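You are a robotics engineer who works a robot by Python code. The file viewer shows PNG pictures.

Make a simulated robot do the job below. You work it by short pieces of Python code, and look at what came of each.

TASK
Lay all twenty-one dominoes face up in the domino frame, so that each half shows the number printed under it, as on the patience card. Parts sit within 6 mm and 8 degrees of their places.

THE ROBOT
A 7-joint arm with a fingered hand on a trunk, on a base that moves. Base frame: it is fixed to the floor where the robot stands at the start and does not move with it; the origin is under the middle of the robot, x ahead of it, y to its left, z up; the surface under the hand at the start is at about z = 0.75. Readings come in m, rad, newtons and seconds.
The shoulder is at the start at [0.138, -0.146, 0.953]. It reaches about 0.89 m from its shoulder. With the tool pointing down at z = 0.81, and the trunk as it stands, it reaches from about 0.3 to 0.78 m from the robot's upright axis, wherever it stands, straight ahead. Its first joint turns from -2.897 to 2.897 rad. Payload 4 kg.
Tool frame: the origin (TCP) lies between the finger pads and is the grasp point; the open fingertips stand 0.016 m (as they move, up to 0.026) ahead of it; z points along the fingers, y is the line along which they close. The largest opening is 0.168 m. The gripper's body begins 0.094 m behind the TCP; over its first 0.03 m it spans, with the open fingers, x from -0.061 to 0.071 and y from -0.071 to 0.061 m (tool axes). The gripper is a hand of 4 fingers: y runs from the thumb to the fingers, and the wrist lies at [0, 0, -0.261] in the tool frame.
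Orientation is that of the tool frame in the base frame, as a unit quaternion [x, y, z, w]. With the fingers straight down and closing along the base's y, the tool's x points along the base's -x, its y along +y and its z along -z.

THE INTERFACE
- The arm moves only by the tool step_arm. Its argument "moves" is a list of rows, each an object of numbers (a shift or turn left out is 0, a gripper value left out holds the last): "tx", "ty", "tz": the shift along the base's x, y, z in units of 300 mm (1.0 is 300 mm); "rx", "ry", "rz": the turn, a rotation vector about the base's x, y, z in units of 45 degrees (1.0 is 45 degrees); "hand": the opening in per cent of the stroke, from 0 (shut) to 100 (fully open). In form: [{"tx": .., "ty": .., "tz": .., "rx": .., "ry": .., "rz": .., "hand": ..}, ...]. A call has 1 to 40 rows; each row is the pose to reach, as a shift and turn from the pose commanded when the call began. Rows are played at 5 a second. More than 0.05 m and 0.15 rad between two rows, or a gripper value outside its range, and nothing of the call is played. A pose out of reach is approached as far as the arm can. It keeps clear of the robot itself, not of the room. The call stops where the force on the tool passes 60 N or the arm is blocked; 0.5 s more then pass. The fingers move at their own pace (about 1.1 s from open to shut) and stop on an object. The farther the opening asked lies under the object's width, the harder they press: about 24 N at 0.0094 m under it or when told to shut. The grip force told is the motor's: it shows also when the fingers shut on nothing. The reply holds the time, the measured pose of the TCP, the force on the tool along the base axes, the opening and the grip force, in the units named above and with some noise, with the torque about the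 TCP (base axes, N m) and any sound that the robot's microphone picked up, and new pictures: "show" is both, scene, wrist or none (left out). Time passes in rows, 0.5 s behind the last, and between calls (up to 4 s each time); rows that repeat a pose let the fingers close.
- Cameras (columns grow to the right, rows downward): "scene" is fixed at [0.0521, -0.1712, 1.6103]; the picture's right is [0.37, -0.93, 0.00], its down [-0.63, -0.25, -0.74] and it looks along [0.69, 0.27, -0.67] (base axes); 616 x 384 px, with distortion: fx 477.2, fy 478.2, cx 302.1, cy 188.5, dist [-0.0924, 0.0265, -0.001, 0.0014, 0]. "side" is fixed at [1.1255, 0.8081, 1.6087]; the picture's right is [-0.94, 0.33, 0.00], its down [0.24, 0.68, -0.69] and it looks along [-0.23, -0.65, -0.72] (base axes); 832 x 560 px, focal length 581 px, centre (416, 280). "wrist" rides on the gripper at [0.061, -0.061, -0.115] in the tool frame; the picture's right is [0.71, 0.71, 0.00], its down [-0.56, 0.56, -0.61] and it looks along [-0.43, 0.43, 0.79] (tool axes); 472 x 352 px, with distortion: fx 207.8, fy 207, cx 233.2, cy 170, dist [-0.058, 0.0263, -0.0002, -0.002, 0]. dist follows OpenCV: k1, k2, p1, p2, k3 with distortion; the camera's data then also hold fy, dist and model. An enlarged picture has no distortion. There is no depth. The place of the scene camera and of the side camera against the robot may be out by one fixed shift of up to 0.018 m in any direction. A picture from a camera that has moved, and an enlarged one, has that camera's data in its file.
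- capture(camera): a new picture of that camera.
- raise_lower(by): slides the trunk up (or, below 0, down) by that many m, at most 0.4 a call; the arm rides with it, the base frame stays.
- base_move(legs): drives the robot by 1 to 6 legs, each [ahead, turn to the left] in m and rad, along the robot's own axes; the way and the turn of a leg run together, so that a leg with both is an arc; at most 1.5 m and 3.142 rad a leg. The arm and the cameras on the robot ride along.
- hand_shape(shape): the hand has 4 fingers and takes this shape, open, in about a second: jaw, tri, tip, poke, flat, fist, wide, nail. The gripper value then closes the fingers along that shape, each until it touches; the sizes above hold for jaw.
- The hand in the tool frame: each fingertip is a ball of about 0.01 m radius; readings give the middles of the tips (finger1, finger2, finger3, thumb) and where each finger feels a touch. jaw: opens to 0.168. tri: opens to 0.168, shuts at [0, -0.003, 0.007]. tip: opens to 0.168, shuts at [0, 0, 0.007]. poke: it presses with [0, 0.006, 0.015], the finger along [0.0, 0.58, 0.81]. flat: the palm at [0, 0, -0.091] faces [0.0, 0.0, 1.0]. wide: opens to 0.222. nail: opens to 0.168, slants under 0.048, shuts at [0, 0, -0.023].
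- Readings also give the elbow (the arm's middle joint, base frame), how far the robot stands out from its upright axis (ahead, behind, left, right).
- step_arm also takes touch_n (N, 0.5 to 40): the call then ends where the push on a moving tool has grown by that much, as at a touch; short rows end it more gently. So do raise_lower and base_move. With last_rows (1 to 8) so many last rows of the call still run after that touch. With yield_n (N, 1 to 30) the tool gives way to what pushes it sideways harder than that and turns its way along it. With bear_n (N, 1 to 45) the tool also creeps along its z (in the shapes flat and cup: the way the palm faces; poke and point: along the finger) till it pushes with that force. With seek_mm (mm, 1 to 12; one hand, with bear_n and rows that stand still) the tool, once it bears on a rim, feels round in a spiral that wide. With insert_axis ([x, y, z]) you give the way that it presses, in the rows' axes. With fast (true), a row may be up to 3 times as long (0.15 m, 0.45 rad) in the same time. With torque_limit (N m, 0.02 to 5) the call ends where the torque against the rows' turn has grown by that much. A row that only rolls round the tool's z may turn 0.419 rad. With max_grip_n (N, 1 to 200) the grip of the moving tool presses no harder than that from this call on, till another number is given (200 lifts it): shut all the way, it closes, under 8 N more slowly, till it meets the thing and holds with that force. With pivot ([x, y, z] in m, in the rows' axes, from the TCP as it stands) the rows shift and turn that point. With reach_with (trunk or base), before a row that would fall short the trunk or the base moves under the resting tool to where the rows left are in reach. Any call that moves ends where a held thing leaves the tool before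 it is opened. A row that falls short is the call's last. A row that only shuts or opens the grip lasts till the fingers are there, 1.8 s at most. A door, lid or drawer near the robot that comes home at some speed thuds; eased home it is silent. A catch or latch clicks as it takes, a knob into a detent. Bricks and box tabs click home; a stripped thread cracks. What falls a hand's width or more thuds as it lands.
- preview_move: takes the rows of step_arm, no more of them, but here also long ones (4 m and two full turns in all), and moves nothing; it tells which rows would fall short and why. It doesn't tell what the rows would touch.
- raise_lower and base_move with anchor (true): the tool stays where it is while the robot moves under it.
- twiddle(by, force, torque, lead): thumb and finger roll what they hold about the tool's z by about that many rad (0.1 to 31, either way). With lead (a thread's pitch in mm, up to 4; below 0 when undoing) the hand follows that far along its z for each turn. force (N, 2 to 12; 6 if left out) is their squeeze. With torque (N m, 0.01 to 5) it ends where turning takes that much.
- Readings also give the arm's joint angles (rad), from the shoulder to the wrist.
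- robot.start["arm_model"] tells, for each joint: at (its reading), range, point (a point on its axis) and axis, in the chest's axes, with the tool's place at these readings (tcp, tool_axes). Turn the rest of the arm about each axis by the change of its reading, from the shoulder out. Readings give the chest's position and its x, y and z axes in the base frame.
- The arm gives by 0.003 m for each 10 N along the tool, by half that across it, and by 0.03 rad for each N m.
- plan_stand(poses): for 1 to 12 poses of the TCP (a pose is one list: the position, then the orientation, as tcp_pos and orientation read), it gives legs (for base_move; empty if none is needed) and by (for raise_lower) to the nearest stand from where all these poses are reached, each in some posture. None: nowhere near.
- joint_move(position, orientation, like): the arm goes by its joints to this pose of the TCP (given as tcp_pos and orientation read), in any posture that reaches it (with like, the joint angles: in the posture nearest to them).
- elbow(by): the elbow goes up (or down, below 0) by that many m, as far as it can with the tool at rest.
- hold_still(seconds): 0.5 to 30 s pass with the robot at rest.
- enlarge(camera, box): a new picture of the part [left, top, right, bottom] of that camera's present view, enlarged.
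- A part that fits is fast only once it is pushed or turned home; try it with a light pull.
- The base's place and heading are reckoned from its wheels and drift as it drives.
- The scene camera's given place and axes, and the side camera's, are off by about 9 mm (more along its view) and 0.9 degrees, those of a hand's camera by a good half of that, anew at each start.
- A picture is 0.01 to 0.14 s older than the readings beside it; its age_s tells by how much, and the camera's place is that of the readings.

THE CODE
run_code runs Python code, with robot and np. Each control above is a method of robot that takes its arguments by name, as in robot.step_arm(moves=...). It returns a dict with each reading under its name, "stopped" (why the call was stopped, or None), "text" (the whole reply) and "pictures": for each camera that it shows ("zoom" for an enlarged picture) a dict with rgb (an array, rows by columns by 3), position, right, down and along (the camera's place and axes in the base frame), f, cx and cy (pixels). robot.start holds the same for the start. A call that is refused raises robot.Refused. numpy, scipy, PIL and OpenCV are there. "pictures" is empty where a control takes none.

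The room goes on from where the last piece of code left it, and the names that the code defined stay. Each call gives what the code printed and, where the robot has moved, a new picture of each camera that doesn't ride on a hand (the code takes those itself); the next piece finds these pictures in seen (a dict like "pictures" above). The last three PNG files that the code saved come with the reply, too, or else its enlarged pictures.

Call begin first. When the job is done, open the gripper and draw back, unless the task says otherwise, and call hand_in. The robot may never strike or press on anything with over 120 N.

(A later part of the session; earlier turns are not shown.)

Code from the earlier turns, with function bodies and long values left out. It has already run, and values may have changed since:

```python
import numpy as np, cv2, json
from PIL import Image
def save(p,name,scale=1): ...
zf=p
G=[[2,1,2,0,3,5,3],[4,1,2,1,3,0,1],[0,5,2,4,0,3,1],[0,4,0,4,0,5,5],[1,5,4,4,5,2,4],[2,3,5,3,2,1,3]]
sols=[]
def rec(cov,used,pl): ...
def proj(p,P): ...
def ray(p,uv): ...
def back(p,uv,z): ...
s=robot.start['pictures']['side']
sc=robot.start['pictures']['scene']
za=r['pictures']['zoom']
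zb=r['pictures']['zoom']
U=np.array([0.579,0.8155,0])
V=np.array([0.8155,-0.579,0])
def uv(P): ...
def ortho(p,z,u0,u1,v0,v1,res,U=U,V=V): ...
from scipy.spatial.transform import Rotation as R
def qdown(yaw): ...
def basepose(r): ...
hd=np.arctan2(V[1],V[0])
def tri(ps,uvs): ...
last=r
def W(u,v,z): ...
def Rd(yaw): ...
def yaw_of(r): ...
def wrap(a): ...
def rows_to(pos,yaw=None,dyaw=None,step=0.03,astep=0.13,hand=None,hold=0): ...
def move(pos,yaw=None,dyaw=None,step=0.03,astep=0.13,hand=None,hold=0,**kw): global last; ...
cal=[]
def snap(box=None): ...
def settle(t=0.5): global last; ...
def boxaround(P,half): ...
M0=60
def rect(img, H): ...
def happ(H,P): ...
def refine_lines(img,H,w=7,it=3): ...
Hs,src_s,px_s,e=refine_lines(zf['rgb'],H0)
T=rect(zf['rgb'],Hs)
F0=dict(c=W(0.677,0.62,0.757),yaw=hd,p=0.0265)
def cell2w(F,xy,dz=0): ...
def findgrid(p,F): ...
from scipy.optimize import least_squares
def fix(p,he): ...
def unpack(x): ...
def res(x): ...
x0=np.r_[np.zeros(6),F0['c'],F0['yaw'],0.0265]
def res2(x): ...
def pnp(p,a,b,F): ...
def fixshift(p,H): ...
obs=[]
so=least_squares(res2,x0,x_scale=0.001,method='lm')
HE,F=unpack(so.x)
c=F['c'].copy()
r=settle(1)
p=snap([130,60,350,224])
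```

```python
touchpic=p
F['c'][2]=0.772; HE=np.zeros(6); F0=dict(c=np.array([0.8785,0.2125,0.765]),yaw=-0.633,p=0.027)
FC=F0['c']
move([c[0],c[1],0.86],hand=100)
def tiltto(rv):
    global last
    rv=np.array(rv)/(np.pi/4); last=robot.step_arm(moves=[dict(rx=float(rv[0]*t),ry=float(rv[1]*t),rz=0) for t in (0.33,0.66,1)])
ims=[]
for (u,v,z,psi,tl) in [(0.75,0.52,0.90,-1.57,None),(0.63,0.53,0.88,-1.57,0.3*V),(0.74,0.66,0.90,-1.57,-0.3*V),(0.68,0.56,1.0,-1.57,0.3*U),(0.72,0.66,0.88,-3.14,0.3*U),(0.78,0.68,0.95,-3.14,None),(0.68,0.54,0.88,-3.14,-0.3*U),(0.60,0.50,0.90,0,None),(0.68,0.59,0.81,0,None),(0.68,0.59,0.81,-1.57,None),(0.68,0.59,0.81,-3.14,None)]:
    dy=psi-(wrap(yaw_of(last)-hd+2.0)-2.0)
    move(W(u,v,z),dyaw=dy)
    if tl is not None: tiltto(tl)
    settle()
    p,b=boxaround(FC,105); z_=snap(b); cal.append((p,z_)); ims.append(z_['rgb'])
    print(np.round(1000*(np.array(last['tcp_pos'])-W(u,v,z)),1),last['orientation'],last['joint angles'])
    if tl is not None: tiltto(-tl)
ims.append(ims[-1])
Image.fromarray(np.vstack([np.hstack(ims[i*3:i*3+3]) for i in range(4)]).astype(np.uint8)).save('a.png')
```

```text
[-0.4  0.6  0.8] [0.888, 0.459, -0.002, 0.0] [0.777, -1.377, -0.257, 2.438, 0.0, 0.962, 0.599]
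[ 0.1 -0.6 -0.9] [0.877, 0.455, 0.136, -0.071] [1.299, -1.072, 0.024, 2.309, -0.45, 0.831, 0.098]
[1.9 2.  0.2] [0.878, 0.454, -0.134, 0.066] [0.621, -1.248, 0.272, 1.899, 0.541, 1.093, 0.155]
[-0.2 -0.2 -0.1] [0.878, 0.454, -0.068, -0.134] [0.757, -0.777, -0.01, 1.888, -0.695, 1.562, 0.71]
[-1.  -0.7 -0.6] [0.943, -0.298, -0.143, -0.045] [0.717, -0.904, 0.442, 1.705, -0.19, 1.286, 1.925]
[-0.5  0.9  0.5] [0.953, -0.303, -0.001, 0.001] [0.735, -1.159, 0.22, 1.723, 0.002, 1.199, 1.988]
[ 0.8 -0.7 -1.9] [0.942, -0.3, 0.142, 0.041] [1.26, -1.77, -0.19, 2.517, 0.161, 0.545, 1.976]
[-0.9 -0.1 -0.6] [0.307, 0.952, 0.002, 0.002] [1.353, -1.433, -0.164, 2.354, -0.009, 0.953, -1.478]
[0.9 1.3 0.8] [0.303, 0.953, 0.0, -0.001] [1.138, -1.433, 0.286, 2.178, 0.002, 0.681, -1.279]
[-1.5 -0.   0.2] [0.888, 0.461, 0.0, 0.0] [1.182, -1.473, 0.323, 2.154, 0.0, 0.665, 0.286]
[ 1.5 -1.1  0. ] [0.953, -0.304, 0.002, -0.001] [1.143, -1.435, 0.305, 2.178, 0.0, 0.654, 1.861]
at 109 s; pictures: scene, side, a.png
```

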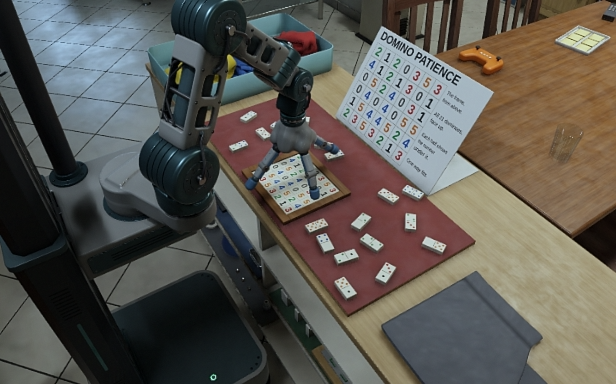

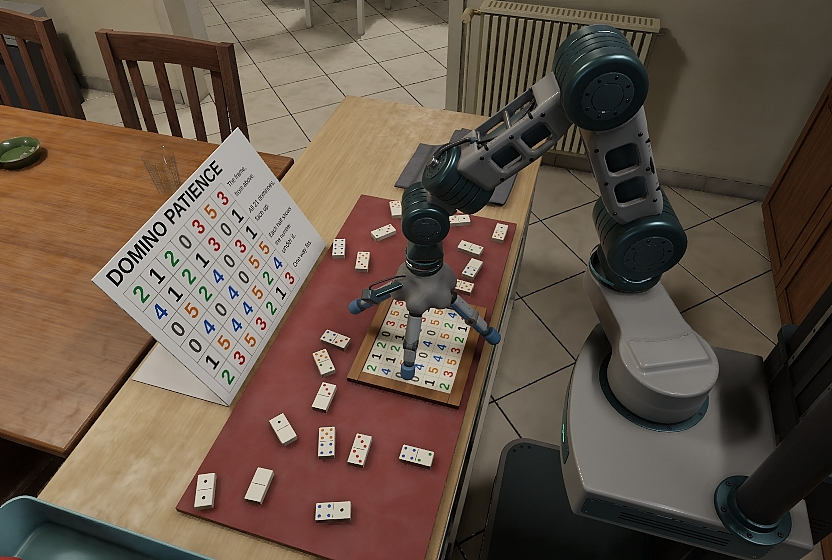

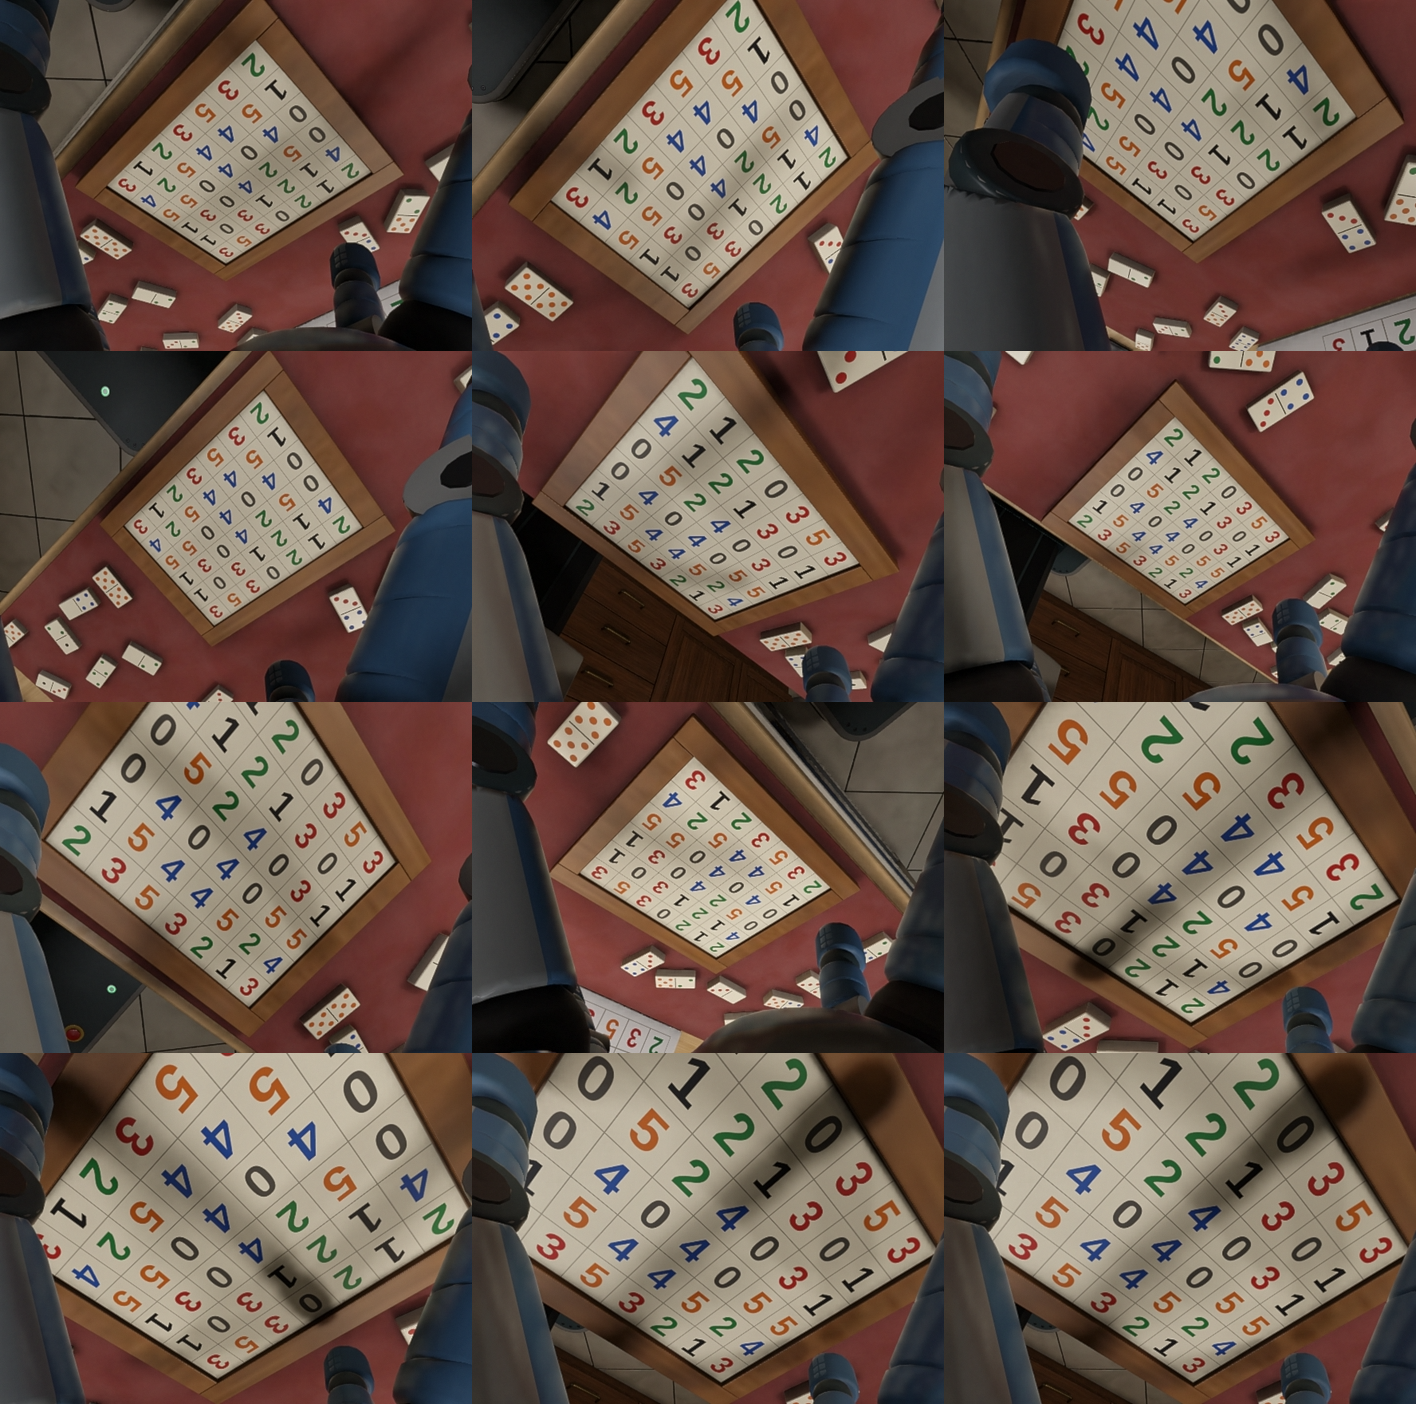

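```python
for p,z_ in cal[9:]:
    try:
        H,a,b,e=findgrid(z_,F0); H,a,b,e=refine_lines(z_['rgb'],fixshift(z_,H)); print(len(a),round(e,3))
        if len(a)>=15 and e<0.15: obs.append((z_,a,b))
    except Exception as ex: print('fail',ex)
def viatcp(p):
    q=dict(p); Rt=R.from_quat(p['q']).as_matrix()
    q['position']=p['tcp']+Rt@np.array([0.0605,-0.061,-0.115])
    al=np.array([-0.435,0.435,0.7884]); ri=np.array([0.7071,0.7071,0]); dn=np.cross(al,ri)
    q['along'],q['right'],q['down']=Rt@al,Rt@ri,Rt@dn
    return q
for name,fn in (('pic',lambda p:p),('tcp',viatcp)):
    def res3(x):
        he,Fx=unpack(x); out=[]
        for p,a,b in obs: out.append((back(fix(fn(p),he),b,Fx['c'][2])-cell2w(Fx,a))[:,:2].ravel()*1000)
        return np.concatenate(out)
    so=least_squares(res3,x0,method='lm'); he,Fx=unpack(so.x); print(name,np.round(he,5),Fx,np.sqrt((so.fun**2).mean()))
    for p,a,b in obs:
        d=back(fix(fn(p),he),b,Fx['c'][2])-cell2w(Fx,a); h,e=pnp(fn(p),a,b,Fx)
        print('  ',np.round(d.mean(0)[:2]*1000,2),np.round((h-he)*1000,1),round(e,2),np.round(1000*(p['position']-viatcp(p)['position']),1))
```

```text
(np.float64(0.8861700296783896), 0, 0)
30 0.023
(np.float64(0.9054098211793148), 0, 0)
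30 0.017
(np.float64(0.771843618506465), 0, 0)
25 0.014
(np.float64(0.8878208224686478), 0, 0)
30 0.016
(np.float64(0.8945033892572667), 0, 0)
30 0.013
(np.float64(0.865952894647491), 0, 0)
30 0.027
(np.float64(0.8684054358188955), 0, 0)
29 0.019
(np.float64(0.8747972298121279), 0, 0)
30 0.021
(np.float64(0.826577310104459), 0, 0)
29 0.011
(np.float64(0.8305098013253414), 0, 0)
29 0.012
(np.float64(0.817858775807085), 0, 0)
29 0.01
pic [-0.00039  0.00181  0.00118 -0.00453 -0.00121  0.00476] {'c': array([0.87876556, 0.21170996, 0.77227984]), 'yaw': np.float64(-0.6365054030851649), 'p': np.float64(0.026111014523156336)} 0.6261433025602062
   [-0.14 -0.17] [-0.4 -0.4  1.2 -0.8  1.8  0.4] 0.02 [-0.8 -1.5  1.6]
   [ 1.02 -1.08] [ 0.3 -0.4 -1.   0.6  4.   1.8] 0.02 [-0.6 -1.7 -0.2]
   [-0.55 -0.82] [-0.2 -0.2 -0.5 -1.4  4.8  0.4] 0.06 [-2.  -0.9  1.1]
   [-0.17  0.52] [-1.2  0.4  0.8  0.6  6.1  1.4] 0.04 [-1.   1.1  1.9]
   [ 0.43 -0.04] [-2.2 -0.3  0.  -0.5  5.4  2.4] 0.03 [-0.6 -1.4  0.3]
   [-0.03  0.13] [-0.8  0.2  0.1  0.3  3.1  2. ] 0.04 [-1.5 -0.7  1.8]
   [1.91 0.52] [-0.6  1.7 -0.  -0.3  4.   0.7] 0.02 [-0.3 -1.6 -0. ]
   [-0.05  0.25] [-1.1  0.3 -0.8  0.3  4.2  1.6] 0.02 [-0.5 -0.7  0.2]
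   [-1.43  1.03] [-1.  -1.6 -0.2 -0.4  3.2  2.6] 0.03 [-1.9 -0.7  1.1]
   [ 0.47 -0.21] [-1.7 -0.3  0.1 -0.3  4.   1.7] 0.03 [-0.1 -2.3  0.3]
   [-0.2   0.34] [-1.3  0.  -0.1 -1.1  4.8  1.7] 0.03 [-0.2  0.   0.2]
   [0.09 0.56] [-1.4  0.4  0.2 -0.2  4.2  1.7] 0.03 [-1.3 -0.8  0.6]
   [0.11 0.84] [-2.4  0.3  1.2 -0.7  6.   1.2] 0.03 [ 0.6 -0.3 -0.3]
   [-0.42 -0.72] [-1.2 -0.4 -0.4  0.1  1.9  0.2] 0.02 [-2.1 -1.7  1.4]
   [-0.03  0.11] [-1.   0.1  0.9  0.4  3.   2.3] 0.03 [ 0.3 -1.5  0.7]
   [-0.26 -0.4 ] [-1.2  0.3 -0.5  1.5  3.1  0.9] 0.03 [-1.1 -1.4  0.2]
   [ 0.24 -0.37] [-0.4 -0.2  1.  -0.5  2.5 -0.2] 0.03 [-0.9 -0.5  2.2]
   [-0.78  0.58] [-1.4  0.6  0.4  0.3  3.5  1.1] 0.02 [-3.1 -0.4  1. ]
   [ 0.17 -0.39] [-0.7 -0.6  0.3 -0.7  3.1  2.7] 0.04 [-0.4 -1.5  0.9]
   [-0.32 -0.56] [-1.1 -0.3 -0.6 -0.2  2.9  2.9] 0.01 [-2.2 -0.5 -0.1]
tcp [-0.00127  0.00127  0.00136 -0.00433  0.0035   0.00406] {'c': array([0.87994396, 0.21260774, 0.77104904]), 'yaw': np.float64(-0.6338886082436488), 'p': np.float64(0.02614414350926276)} 0.6151412425555015
   [-0.87  0.24] [-0.5  0.7  0.6  0.2  0.5 -0.4] 0.02 [-0.8 -1.5  1.6]
   [ 0.45 -0.05] [ 0.1 -0.3 -0.   0.6  0.4 -0.4] 0.02 [-0.6 -1.7 -0.2]
   [ 0.59 -0.47] [ 0.  -0.1 -1.2  1.3 -0.4  0.3] 0.06 [-2.  -0.9  1.1]
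   [-0.16 -0.67] [ 0.1 -0.1 -1.4  0.4  0.8  1. ] 0.04 [-1.   1.1  1.9]
   [0.13 0.47] [-1.   0.3  0.5 -0.1  2.3  1.6] 0.03 [-0.6 -1.4  0.3]
   [ 0.3  -0.45] [-0.4  1.1 -0.8  4.4  0.3 -0.5] 0.04 [-1.5 -0.7  1.8]
   [0.54 0.61] [ 0.9  0.9  0.1  1.7 -1.5 -0.8] 0.02 [-0.3 -1.6 -0. ]
   [-1.18 -0.89] [-0.6 -0.4 -1.   1.9 -0.5  0.6] 0.02 [-0.5 -0.7  0.2]
   [-0.01  0.4 ] [-0.  -0.5 -0.1 -1.3  1.5  0. ] 0.03 [-1.9 -0.7  1.1]
   [-0.09  0.43] [-0.5  0.9  1.3  1.9  1.7  1.7] 0.03 [-0.1 -2.3  0.3]
   [ 0.   -0.28] [ 0.2 -0.3  0.2 -0.2  0.1 -1.5] 0.03 [-0.2  0.   0.2]
   [0.03 0.18] [-0.7  0.3 -0.1  0.   1.9  1.5] 0.03 [-1.3 -0.8  0.6]
   [-0.65  0.96] [ 0.3  0.3  1.5 -1.2  0.8  0.8] 0.03 [ 0.6 -0.3 -0.3]
   [1.1  0.01] [-0.2  0.9 -0.4  0.2 -0.1  0.5] 0.02 [-2.1 -1.7  1.4]
   [-1.57 -0.12] [ 0.2 -0.7 -0.1  1.4  0.1 -1.7] 0.03 [ 0.3 -1.5  0.7]
   [0.58 0.18] [-0.1  0.6  0.2  0.   0.5  0.7] 0.03 [-1.1 -1.4  0.2]
   [-0.06 -0.66] [ 0.2  1.1 -0.1  3.   1.4  1.3] 0.03 [-0.9 -0.5  2.2]
   [1.04 0.39] [ 0.1 -0.4 -1.   2.3 -1.7  0.5] 0.02 [-3.1 -0.4  1. ]
   [-0.72  0.36] [0.6 0.4 0.6 0.3 0.4 0.5] 0.04 [-0.4 -1.5  0.9]
   [ 0.61 -0.66] [-1.   0.3  0.6 -0.4  1.3  0.6] 0.01 [-2.2 -0.5 -0.1]
at 109 s; pictures: none, as the robot has not moved
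```

```python
def avgpose(p):
    q=dict(p); t=viatcp(p)
    for k in ('position','right','down','along'): q[k]=(np.array(p[k])+t[k])/2
    return q
fn=avgpose
so=least_squares(res3,x0,method='lm'); HE,F=unpack(so.x); print(np.round(HE,5),F,np.sqrt((so.fun**2).mean()))
def cam(p): return fix(avgpose(p),HE)
# side camera correction
def rs(h): return np.r_[(proj(fix(zf,h),cell2w(F,src_s))-px_s).ravel()/0.05,h[:3]/0.03,h[3:]/0.05]
so=least_squares(rs,np.zeros(6),method='lm'); HS=so.x; print(HS,np.abs(so.fun[:-6]).mean())
hd=F['yaw']; V=np.array([np.cos(hd),np.sin(hd),0]); U=np.array([-V[1],V[0],0])
print(uv(F['c']))
def psi_now(): return wrap(yaw_of(last)-hd+2.0)-2.0
def go(pos,psi=None,**kw):
    return move(pos,dyaw=0 if psi is None else psi-psi_now(),**kw)
def ortho2(p,z,u0,u1,v0,v1,res): return ortho(p,z,u0,u1,v0,v1,res,U,V)
sA=fix(za,HS); sB=fix(zb,HS)
oa=ortho2(sA,0.776,0.27,0.6,0.46,0.9,0.0005); ob=ortho2(sB,0.776,0.65,1.1,0.46,0.9,0.0005)
Image.fromarray(np.hstack([ob,oa])).save('a.png')
d24=back(sB,[[681,351]],0.776)[0]; print(uv(d24))
go([last['tcp_pos'][0],last['tcp_pos'][1],0.86])
views=[]
for psi in (-3.14,-1.57,0):
    go([d24[0],d24[1],0.83],psi); settle(); p,b=boxaround(d24,50); views.append(snap(b))
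Image.fromarray(np.hstack([v['rgb'] for v in views]).astype(np.uint8)).save('b.png')
```

```text
[-0.00084  0.00153  0.00128 -0.00444  0.00116  0.00442] {'c': array([0.87935496, 0.21215903, 0.77165346]), 'yaw': np.float64(-0.6352048797936761), 'p': np.float64(0.026127562486104337)} 0.46022989978556833
[0.02260244 0.00551834 0.00052309 0.006451   0.00294233 0.00203268] 0.38237308128334274
[[0.693 0.582 0.772]]
[[0.907 0.525 0.776]]
at 119 s; pictures: scene, side, a.png, b.png
```

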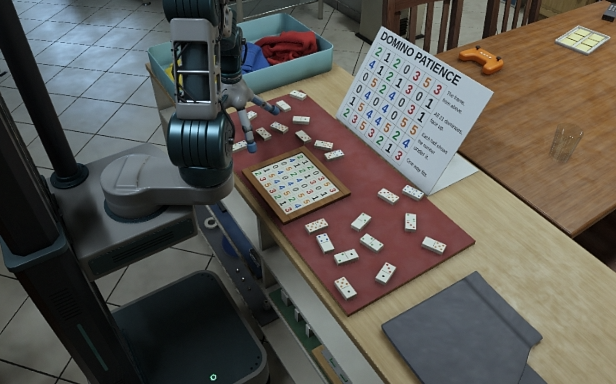

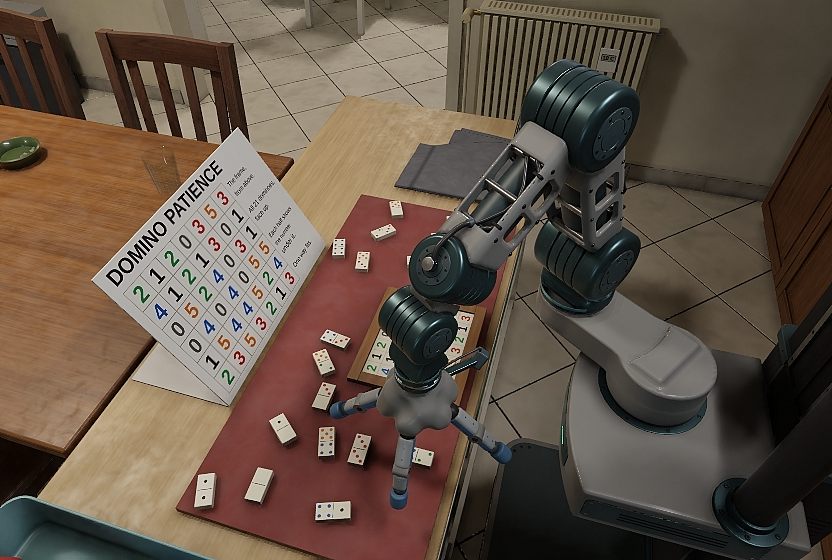

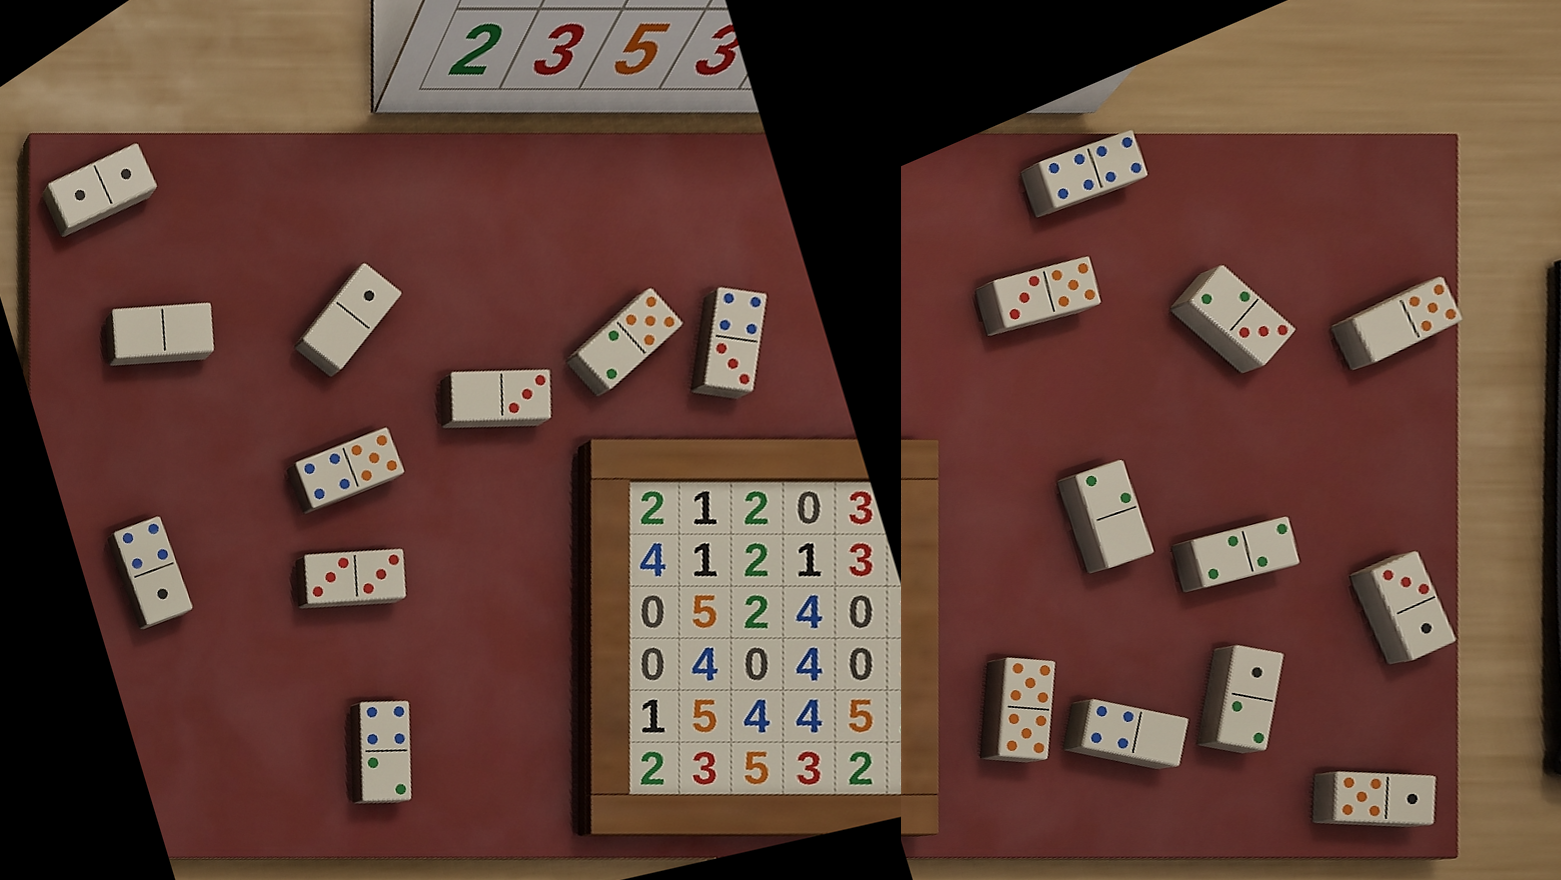

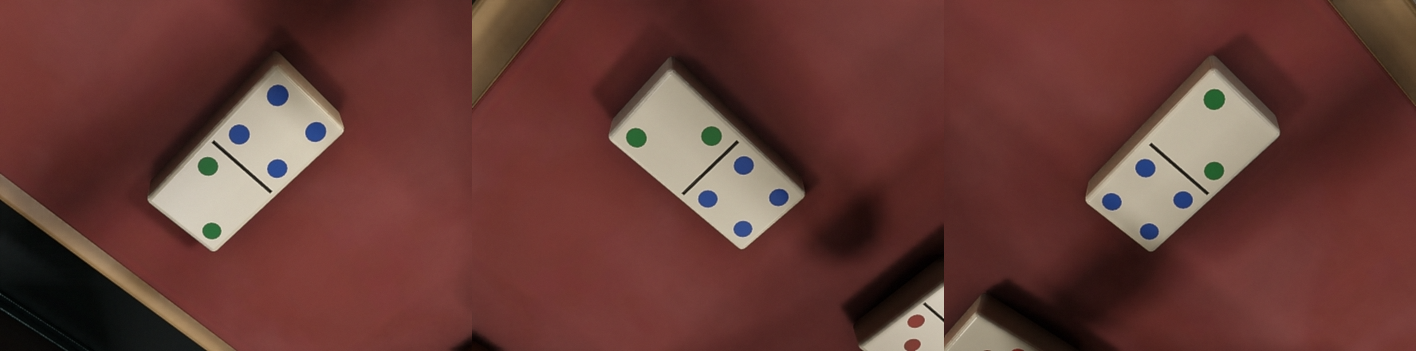

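```python
def blobs(img,minA=15):
    img=np.asarray(img).astype(np.uint8); hsv=cv2.cvtColor(img,cv2.COLOR_RGB2HSV)
    m=((hsv[...,0]>45)&(hsv[...,0]<130)&(hsv[...,1]>90)).astype(np.uint8)
    n,l,st,ce=cv2.connectedComponentsWithStats(m)
    return [(ce[i],st[i,4]) for i in range(1,n) if st[i,4]>minA and st[i,4]<600]
cs=[cam(v) for v in views]
for z in (0.772,0.774,0.776,0.778,0.780):
    ms=[]
    for v in cs:
        P=back(v,[b[0] for b in blobs(v['rgb'],100)],z); P=P[np.linalg.norm(P-d24,axis=1)<0.035]; ms.append(uv(P*1000).mean(0)[:2])
    print(z,len(P),np.round(np.array(ms).ravel(),2),np.round(np.std(ms,0),2))
print(uv(P*1000))
c24=uv(d24)[0]
Image.fromarray(np.hstack([ortho2(v,0.776,c24[0]-0.025,c24[0]+0.025,c24[1]-0.035,c24[1]+0.035,0.0001) for v in cs])).save('a.png')
```

```text
0.772 6 [905.86 528.94 905.52 531.03 908.27 530.89] [1.22 0.96]
0.774 6 [906.55 529.55 906.2  530.28 907.56 530.14] [0.58 0.32]
0.776 6 [907.24 530.15 906.88 529.53 906.86 529.39] [0.17 0.33]
0.778 6 [907.93 530.76 907.55 528.77 906.15 528.63] [0.76 0.97]
0.78 6 [908.61 531.36 908.23 528.02 905.44 527.88] [1.41 1.61]
[[898.319 505.038 780.   ]
 [898.893 529.658 780.   ]
 [911.79  517.906 780.   ]
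 [912.063 529.338 780.   ]
 [899.214 542.828 780.   ]
 [912.384 542.514 780.   ]]
at 119 s; pictures: a.png
```

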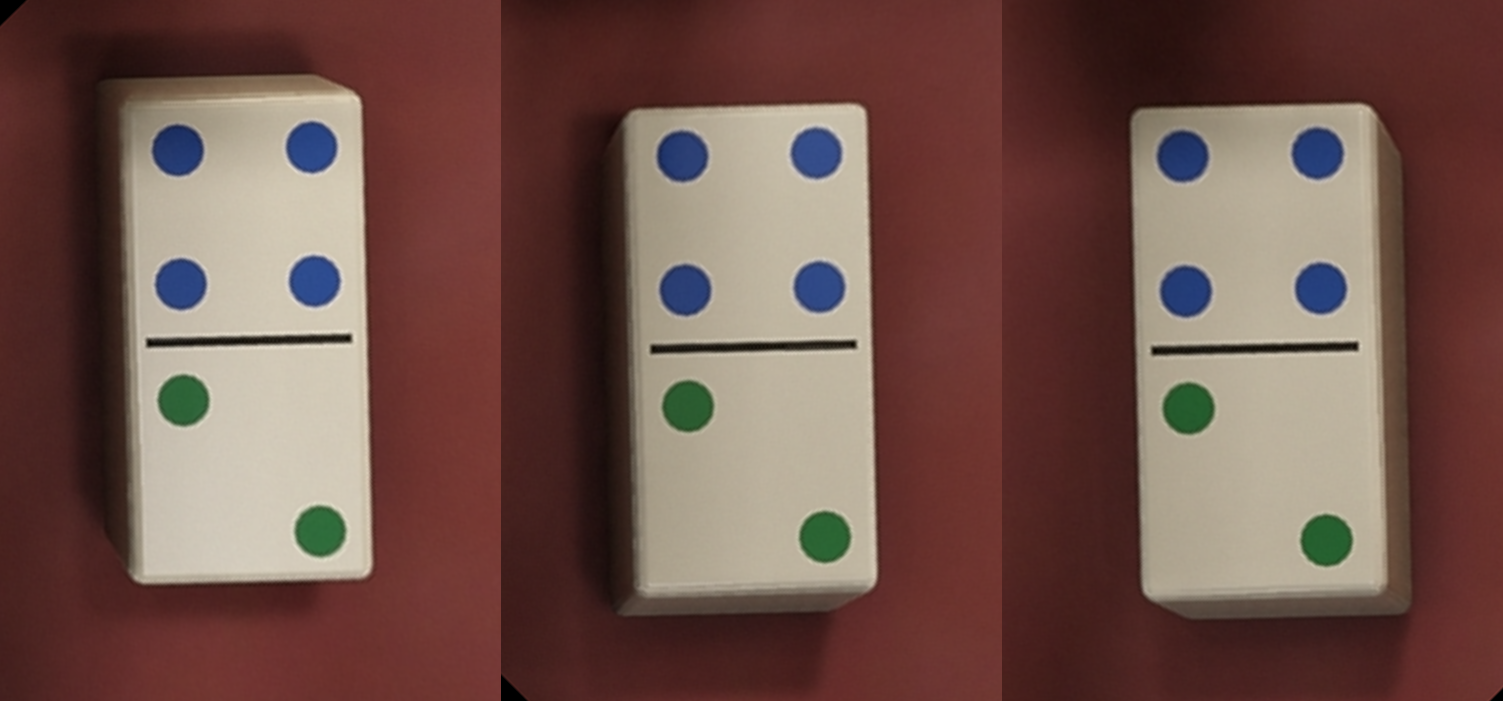

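```python
go(W(0.88,0.50,0.88),-1.0); go(W(0.98,0.42,0.90),-1.0)
zc=robot.enlarge(camera='scene',box=[235,140,360,225])['pictures']['zoom']
H,a,b,e=findgrid(zc,dict(F,c=back(zc,[[zc['rgb'].shape[1]/2,zc['rgb'].shape[0]/2+8]],0.772)[0])); H,a,b,e=refine_lines(zc['rgb'],fixshift(zc,H)); print(len(a),e)
def rs(h): return np.r_[(proj(fix(zc,h),cell2w(F,a))-b).ravel()/0.05,h[:3]/0.03,h[3:]/0.05]
so=least_squares(rs,np.zeros(6),method='lm'); HC=so.x; print(HC,np.abs(so.fun[:-6]).mean())
S0=fix(s,HS); C0=fix(sc,HC)
for n,a_,b_ in (('card top left',[92,280],[381,27]),('card top right',[238,127],[494,92]),('card bot left',[228,405],[336,117]),('card bot right',[327,246],[428,196]),('mat',[361,195],[475,241]),('mat',[516,223],[348,316]),('mat',[177,509],[299,90])):
    X,e=tri([S0,C0],[a_,b_]); print(n,uv(X),np.round(e,4))
zt=robot.enlarge(camera='scene',box=[140,5,345,130])['pictures']['zoom']; save(zt,'a.png',2)
zs=robot.enlarge(camera='side',box=[0,420,220,560])['pictures']['zoom']; save(zs,'b.png')
```

```text
(np.float64(0.9143831209960915), 0, 0)
30 0.011332036140797423
[-0.02885525  0.0078459   0.00038664 -0.01288448 -0.00360546 -0.00244811] 0.23385392483031353
card top left [[0.902 1.004 1.013]] [0.0016 0.0016]
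card top right [[0.483 1.005 1.015]] [0.0003 0.0003]
card bot left [[0.9   0.858 0.751]] [0.0009 0.0009]
card bot right [[0.483 0.856 0.751]] [0.0018 0.0018]
mat [[0.305 0.841 0.759]] [0.0002 0.0002]
mat [[0.301 0.473 0.759]] [0.0015 0.0015]
mat [[1.082 0.836 0.762]] [0.0016 0.0016]
at 123 s; pictures: scene, side, a.png, b.png
```

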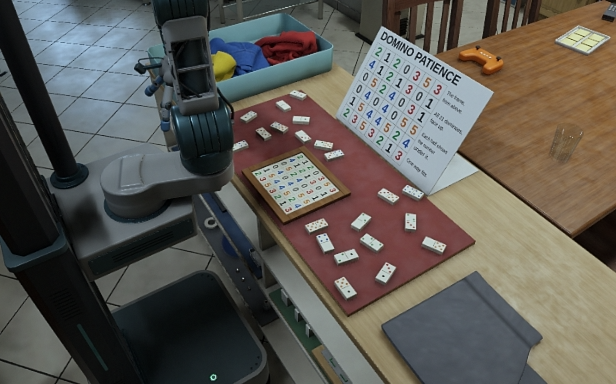

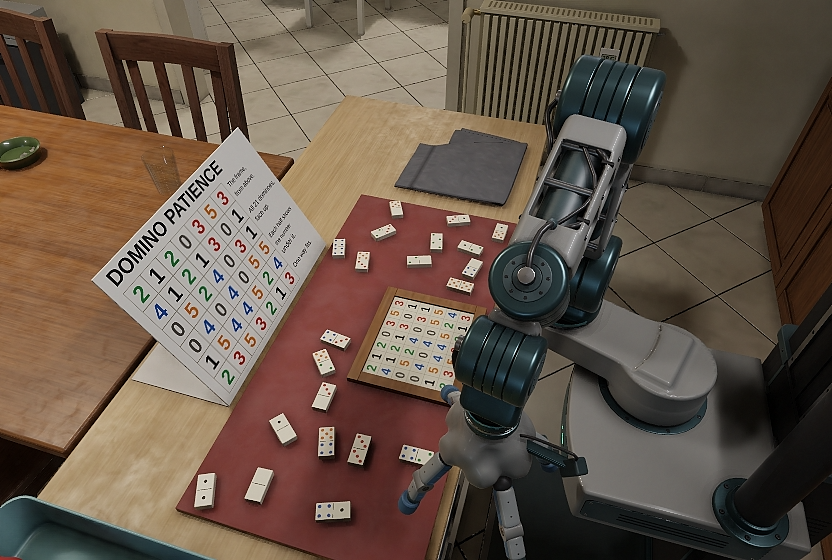

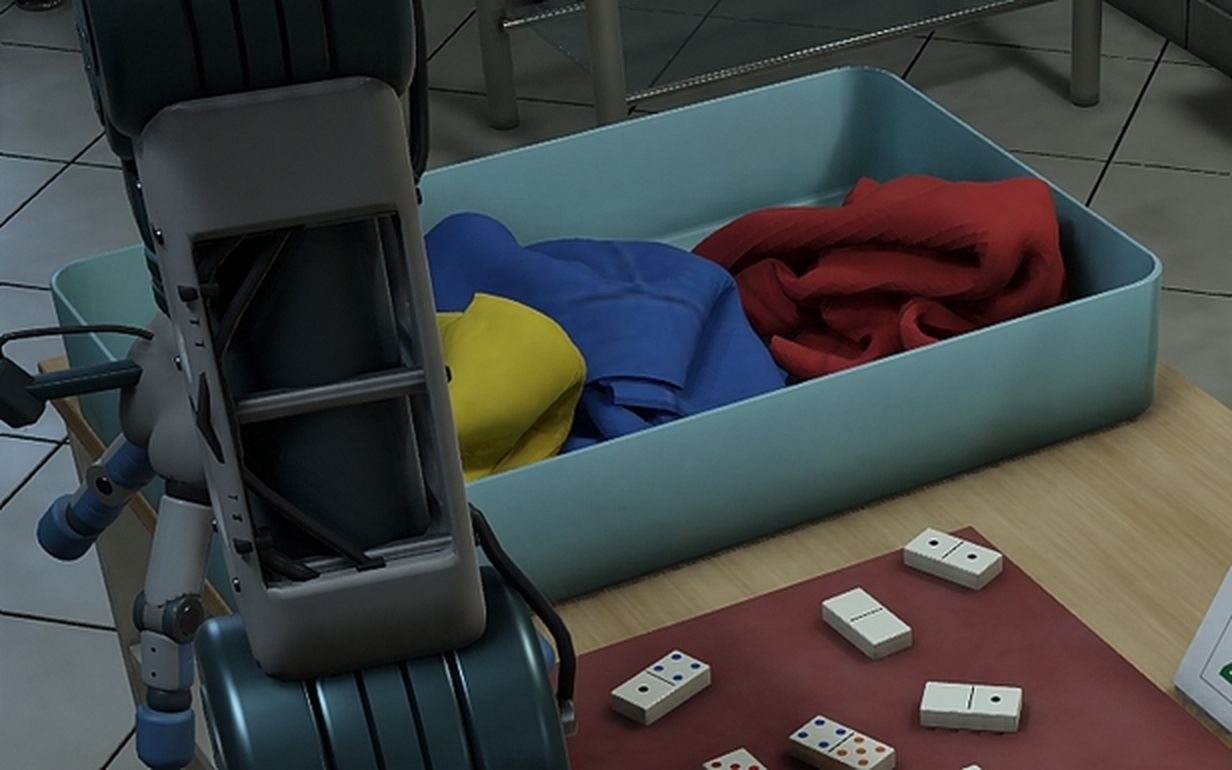

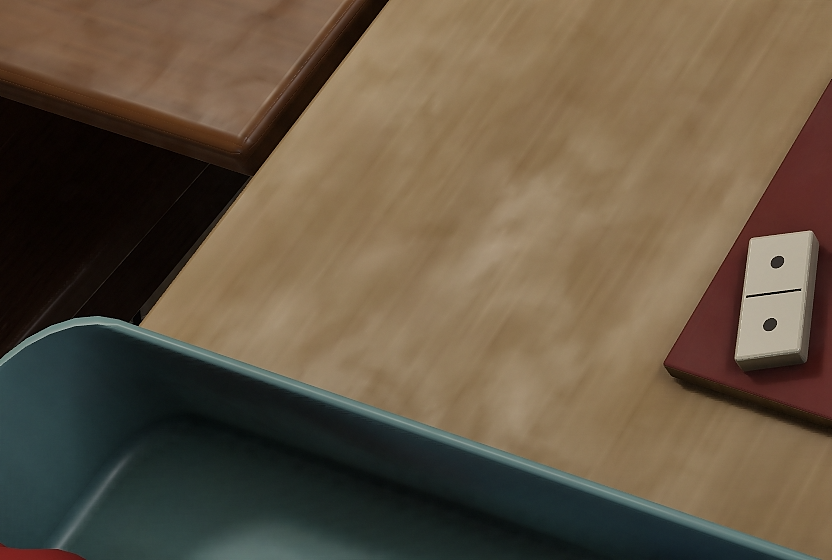

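```python
ZT=fix(zt,HC)
tb=back(ZT,np.array([[555,603],[1130,425]])/2,0.75); print(uv(tb))
for z in (0.80,0.82,0.84,0.86): print(z,uv(back(ZT,np.array([[480,480],[1130,285]])/2,z)).ravel(),uv(back(fix(zs,HS),[[140,325],[780,555]],z)).ravel())
# domino model; local x along the length from half a (x<0) to half b (x>0)
PIP={0:[],1:[(0,0)],2:[(-1,1),(1,-1)],3:[(-1,1),(0,0),(1,-1)],4:[(-1,1),(1,-1),(1,1),(-1,-1)],5:[(-1,1),(1,-1),(1,1),(-1,-1),(0,0)]}
COL={1:(.25,.24,.24),2:(.2,.55,.28),3:(.8,.18,.2),4:(.22,.35,.8),5:(.92,.55,.22)}
RES=0.0004
gx,gy=np.meshgrid(np.arange(-0.0224,0.02241,RES),np.arange(-0.0108,0.01081,RES))
def model(a,b,sgn=1):
    ss=4; X,Y=np.meshgrid((np.arange(gx.shape[1]*ss)-(ss-1)/2)*RES/ss+gx[0,0],(np.arange(gx.shape[0]*ss)-(ss-1)/2)*RES/ss+gy[0,0])
    im=np.ones(X.shape+(3,))
    im[(abs(X)<0.00045)&(abs(Y)<0.0102)]=0.12
    for n,cx in ((a,-0.01245),(b,0.01245)):
        for px,py in PIP[n]: im[(X-cx-px*0.0066)**2+(Y-sgn*py*0.00665)**2<0.00255**2]=COL[n]
    return cv2.resize(im,gx.shape[::-1],interpolation=cv2.INTER_AREA)
from scipy.ndimage import map_coordinates,gaussian_filter
def dom_pts(x):  # x: cx,cy,cz,theta(base yaw of local x),pitch,roll
    Rm=R.from_euler('ZYX',x[3:6]).as_matrix()
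    return x[:3]+gx[...,None]*Rm[:,0]+gy[...,None]*Rm[:,1]
def sample(p,x):
    if '_f' not in p: p['_f']=np.asarray(p['rgb']).astype(np.float32)
    q=proj(p,dom_pts(x))
    return np.stack([map_coordinates(p['_f'][...,k],[q[...,1],q[...,0]],order=1,mode='nearest') for k in range(3)],-1)
Bs=np.stack([np.ones_like(gx),gx/.02,gy/.01,(gx/.02)**2,gx*gy/.0002],-1)
def photo(p,x,Mb,sig,wt=None):
    I=sample(p,x)
    if wt is None: wt=np.ones_like(gx)
    if sig: I=gaussian_filter(I*wt[...,None],(sig,sig,0))/np.maximum(gaussian_filter(wt,sig),1e-3)[...,None]
    out=[]
    for k in range(3):
        A=(Bs*(Mb[...,k]*wt)[...,None]).reshape(-1,5); y=(I[...,k]*wt).ravel()
        co=np.linalg.solve(A.T@A,A.T@y); out.append((A@co-y)/max(co[0],20))
    return np.concatenate(out)
def fitdom(ps,x,ab,free=(0,1,3),sigs=(6,3,1),wts=None,sgn=-1):
    if isinstance(ps,dict): ps=[ps]
    if wts is None: wts=[None]*len(ps)
    x=np.array(x,float); free=list(free); Mm=model(*ab,sgn); sc_=np.array([1e-3,1e-3,1e-3,.03,.03,.03])[free]
    for sg in sigs:
        Mb=gaussian_filter(Mm,(np.hypot(sg,.6),np.hypot(sg,.6),0)); xb=x.copy()
        def f(d):
            y=xb.copy(); y[free]+=(d-10)*sc_; return np.concatenate([photo(p,y,Mb,sg,w) for p,w in zip(ps,wts)])
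        so=least_squares(f,np.full(len(free),10.),diff_step=0.005,loss='soft_l1',f_scale=0.08,max_nfev=25,xtol=1e-4)
        x[free]+=(so.x-10)*sc_
    return x,np.sqrt((so.fun**2).mean())
ZTOP=0.7755
raw={(1,1):((80,195),(126,174)),(0,0):((138,331),(188,328)),(0,1):((333,334),(369,296)),(0,3):((477,395),(527,394)),(2,5):((612,355),(650,320)),(3,4):((733,363),(739,314)),(4,5):((327,477),(374,458)),(3,3):((331,577),(381,574)),(1,4):((162,594),(145,546)),(2,4):((387,776),(386,725)),
(4,4):((1071,176),(1119,160)),(3,5):((1024,298),(1072,283)),(2,3):((1225,298),(1264,332)),(0,5):((1388,329),(1433,307)),(0,2):((1124,539),(1109,490)),(2,2):((1223,557),(1272,546)),(1,3):((1426,628),(1406,582)),(5,5):((1026,733),(1030,683)),(0,4):((1164,738),(1115,728)),(1,2):((1256,672),(1248,722)),(1,5):((1412,799),(1362,797))}
def px2w(q): return W(1.1-q[0]*0.0005,0.9-q[1]*0.0005,ZTOP) if q[0]<900 else W(0.6-(q[0]-901)*0.0005,0.9-q[1]*0.0005,ZTOP)
D={};tiles=[]
for k,(a_,b_) in raw.items():
    A_,B_=px2w(a_),px2w(b_); x=np.r_[(A_+B_)/2,np.arctan2(*(B_-A_)[1::-1]),0,0]; p=sB if a_[0]<900 else sA
    fs=[fitdom(p,x,k,sgn=g,sigs=(3,1)) for g in (1,-1)]; x,e=min(fs,key=lambda t:t[1]); D[k]=x
    print(k,uv(x[:3])[0],round(np.degrees(wrap(x[3]-hd))),[round(f[1],3) for f in fs]); tiles.append(np.vstack([sample(p,x),model(*k,-1)*200]))
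Image.fromarray(np.vstack([np.hstack(tiles[i*7:i*7+7]) for i in range(3)]).astype(np.uint8)).save('a.png')
```

```text
[[1.149 0.614 0.75 ]
 [1.142 0.992 0.75 ]]
0.8 [1.209 0.603 0.8   1.21  1.035 0.8  ] [1.136 1.016 0.8   1.139 0.744 0.8  ]
0.82 [1.177 0.591 0.82  1.177 1.013 0.82 ] [1.14  1.001 0.82  1.143 0.736 0.82 ]
0.84 [1.144 0.579 0.84  1.145 0.99  0.84 ] [1.145 0.985 0.84  1.148 0.727 0.84 ]
0.86 [1.112 0.566 0.86  1.112 0.967 0.86 ] [1.149 0.97  0.86  1.152 0.719 0.86 ]
(1, 1) [1.049 0.808 0.776] -65 [np.float64(0.026), np.float64(0.026)]
(0, 0) [1.018 0.736 0.776] -86 [np.float64(0.017), np.float64(0.017)]
(0, 1) [0.923 0.743 0.776] -39 [np.float64(0.023), np.float64(0.023)]
(0, 3) [0.849 0.703 0.776] -89 [np.float64(0.17), np.float64(0.03)]
(2, 5) [0.784 0.732 0.776] -48 [np.float64(0.17), np.float64(0.041)]
(3, 4) [0.732 0.731 0.776] -8 [np.float64(0.173), np.float64(0.05)]
(4, 5) [0.925 0.667 0.776] -69 [np.float64(0.046), np.float64(0.046)]
(3, 3) [0.922 0.613 0.776] -87 [np.float64(0.245), np.float64(0.042)]
(1, 4) [1.023 0.615 0.776] 20 [np.float64(0.04), np.float64(0.04)]
(2, 4) [0.907 0.525 0.776] 1 [np.float64(0.174), np.float64(0.044)]
(4, 4) [0.503 0.816 0.776] -71 [np.float64(0.048), np.float64(0.048)]
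(3, 5) [0.526 0.755 0.776] -75 [np.float64(0.173), np.float64(0.043)]
(2, 3) [0.428 0.743 0.776] -132 [np.float64(0.24), np.float64(0.039)]
(0, 5) [0.345 0.741 0.776] -64 [np.float64(0.037), np.float64(0.037)]
(0, 2) [0.492 0.644 0.776] 18 [np.float64(0.172), np.float64(0.029)]
(2, 2) [0.426 0.625 0.776] -76 [np.float64(0.239), np.float64(0.034)]
(1, 3) [0.342 0.598 0.776] 24 [np.float64(0.172), np.float64(0.037)]
(5, 5) [0.536 0.546 0.776] -4 [np.float64(0.047), np.float64(0.047)]
(0, 4) [0.482 0.534 0.776] 78 [np.float64(0.032), np.float64(0.032)]
(1, 2) [0.424 0.552 0.776] 170 [np.float64(0.171), np.float64(0.033)]
(1, 5) [0.357 0.501 0.776] 87 [np.float64(0.041), np.float64(0.041)]
at 123 s; pictures: a.png
```

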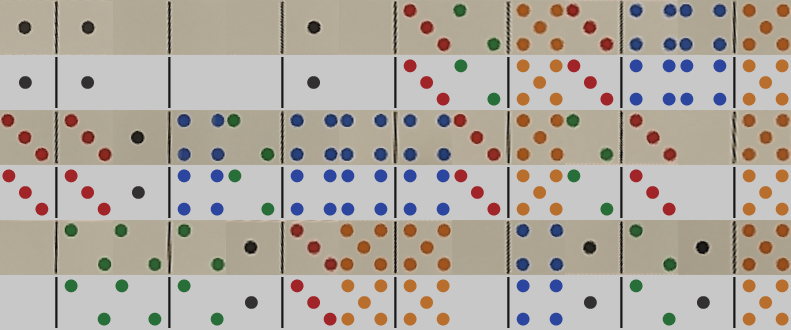

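```python
TG={};NAME={}
for i,(a_,b_,k) in enumerate(sols[0]):
    if G[a_[0]][a_[1]]!=k[0]: a_,b_=b_,a_
    A_,B_=cell2w(F,[[a_[1]+.5,a_[0]+.5],[b_[1]+.5,b_[0]+.5]])
    TG[k]=np.r_[(A_+B_)/2,np.arctan2(*(B_-A_)[1::-1]),0,0]; NAME[chr(97+i)]=k
def handspheres(gap):
    t=gap/2+0.0085; kn=0.057+(gap-0.024)*0.25; out=[]
    for s_ in (1,-1):
        for f in np.linspace(0,1,5):
            out.append((0,s_*(t+(kn-t)*f),0.007-0.033*f,0.011+0.002*f)); out.append((0,s_*(kn+(0.042-kn)*f),-0.026-0.065*f,0.014))
            out.append((s_*(0.124-0.08*f),0,-0.012-0.08*f,0.013))
    out+= [(0,0,-0.12,0.062),(0.066,-0.066,-0.125,0.022),(0,0,-0.26,0.07)]
    return np.array(out)
def boxd(P,c,th,half):
    d=(P-c)@R.from_euler('z',th).as_matrix(); e=np.abs(d)-half
    return np.linalg.norm(np.maximum(e,0),axis=1)+np.minimum(e.max(1),0)
def clearance(pos,psi,gap,skip=None):
    hs=handspheres(gap); P=pos+hs[:,:3]@Rd(hd+psi).as_matrix().T; rr=hs[:,3]; out={}
    for k,x in D.items():
        if k!=skip: out[k]=(boxd(P,x[:3]-[0,0,0.006],x[3],np.array([.024,.012,.006]))-rr).min()
    out['tub']=(boxd(P,W(1.143+0.15,0.75,0.79),hd,np.array([0.27,0.15,0.05]))-rr).min()
    out['frame']=(boxd(P,F['c'],hd,np.array([0.099,0.112,0.005]))-rr).min()
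    q=np.c_[P@U,P@V,P[:,2]]; e1=np.array([0,0.148,0.264]); Ln=np.linalg.norm(e1); e1/=Ln; o=np.array([0.483,0.857,0.75])
    cp=o+np.clip((q-o)[:,:1],0,0.42)*[1,0,0]+np.clip((q-o)@e1,0,Ln)[:,None]*e1
    out['card']=(np.linalg.norm(q-cp,axis=1)-rr).min()
    k=min(out,key=out.get); return round(out[k]*1000),k
def grip_psi(th,mode): return wrap(th-hd+(np.pi/2 if mode=='end' else 0)+2.0)-2.0
for n,k in NAME.items():
    x=D[k]; pos=np.r_[x[:2],0.781]
    print(n,k,[ (m,clearance(pos,grip_psi(x[3],m),g,k)) for m,g in (('side',0.036),('end',0.060))])
```

```text
a (1, 2) [('side', (5, (0, 4))), ('end', (5, (5, 5)))]
b (2, 2) [('side', (5, (1, 2))), ('end', (2, (0, 2)))]
c (0, 1) [('side', (10, (0, 3))), ('end', (6, (1, 1)))]
d (3, 3) [('side', (-2, (4, 5))), ('end', (5, (0, 1)))]
e (3, 5) [('side', (6, (4, 4))), ('end', (-8, 'card'))]
f (1, 4) [('side', (16, (0, 0))), ('end', (-10, 'tub'))]
g (0, 3) [('side', (5, (3, 4))), ('end', (0, (2, 5)))]
h (1, 1) [('side', (-31, 'tub')), ('end', (20, 'tub'))]
i (0, 5) [('side', (27, (0, 2))), ('end', (11, (2, 3)))]
j (0, 2) [('side', (5, (3, 5))), ('end', (3, 'frame'))]
k (4, 4) [('side', (0, 'card')), ('end', (-6, 'card'))]
l (0, 0) [('side', (-12, 'tub')), ('end', (5, (1, 4)))]
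m (0, 4) [('side', (3, 'frame')), ('end', (-6, (5, 5)))]
n (5, 5) [('side', (-6, (0, 4))), ('end', (3, 'frame'))]
o (1, 5) [('side', (10, (0, 4))), ('end', (5, (1, 3)))]
p (4, 5) [('side', (0, (3, 3))), ('end', (2, (0, 3)))]
q (3, 4) [('side', (-8, (2, 5))), ('end', (-4, 'frame'))]
r (2, 5) [('side', (4, (3, 4))), ('end', (-2, (0, 3)))]
s (2, 4) [('side', (7, (4, 5))), ('end', (3, 'frame'))]
t (2, 3) [('side', (5, (4, 4))), ('end', (5, (0, 2)))]
u (1, 3) [('side', (17, (2, 3))), ('end', (6, (0, 4)))]
at 123 s; pictures: none, as the robot has not moved
```

```python
def hand(h,n=2,**kw):
    global last
    last=robot.step_arm(moves=[{'hand':float(h)}]*n,**kw); return last
def fine(pos,psi=None,tol=0.0005,n=3):
    for i in range(n):
        e=np.array(pos)-last['tcp_pos']; ea=0 if psi is None else psi-psi_now()
        if np.abs(e).max()<tol and abs(ea)<0.006: break
        go(pos,psi)
    return np.round((np.array(last['tcp_pos'])-pos)*1000,1)
def zoom_at(P,half):
    p=dict(WC); Rt=R.from_quat(last['orientation']).as_matrix(); p['tcp']=np.array(last['tcp_pos']); p['q']=np.array(last['orientation'])
    c=proj(fix(viatcp(p),HE),P); hw=half*472/352
    c[0]=np.clip(c[0],hw,472-hw); c[1]=np.clip(c[1],half,352-half)
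    return cam(snap([c[0]-hw,c[1]-half,c[0]+hw,c[1]+half]))
WC={k:v for k,v in cal[0][0].items() if k!='rgb'}
def overlay(p,xs,scale=2):
    im=cv2.resize(np.asarray(p['rgb']).astype(np.uint8),None,fx=scale,fy=scale,interpolation=cv2.INTER_CUBIC)
    for x,col in xs:
        Rm=R.from_euler('ZYX',x[3:6]).as_matrix(); P=x[:3]+np.array([[-1,-1],[1,-1],[1,1],[-1,1]])*[.024,.012]@Rm[:,:2].T
        q=(proj(p,P)+.5)*scale-.5; cv2.polylines(im,[np.int32(q*16)],True,col,1,cv2.LINE_AA,4)
    return im
k=(0,1); x=D[k]; psi=grip_psi(x[3],'side'); print(psi)
go(W(0.92,0.62,0.87),psi,hand=45); go(np.r_[x[:2],0.83],psi); print(fine(np.r_[x[:2],0.83],psi))
p=zoom_at(x[:3],55); x2,e=fitdom(p,x,k); print(np.round((x2-x)*1000,1),e); D[k]=x2
Image.fromarray(overlay(p,[(x,(255,255,0)),(x2,(0,255,0))])).save('a.png')
```

```text
-0.6769540998695334
[0.1 0.4 0.5]
[-0.3 -0.2  0.  -0.2  0.   0. ] 0.015485769344025934
at 128 s; pictures: scene, side, a.png
```

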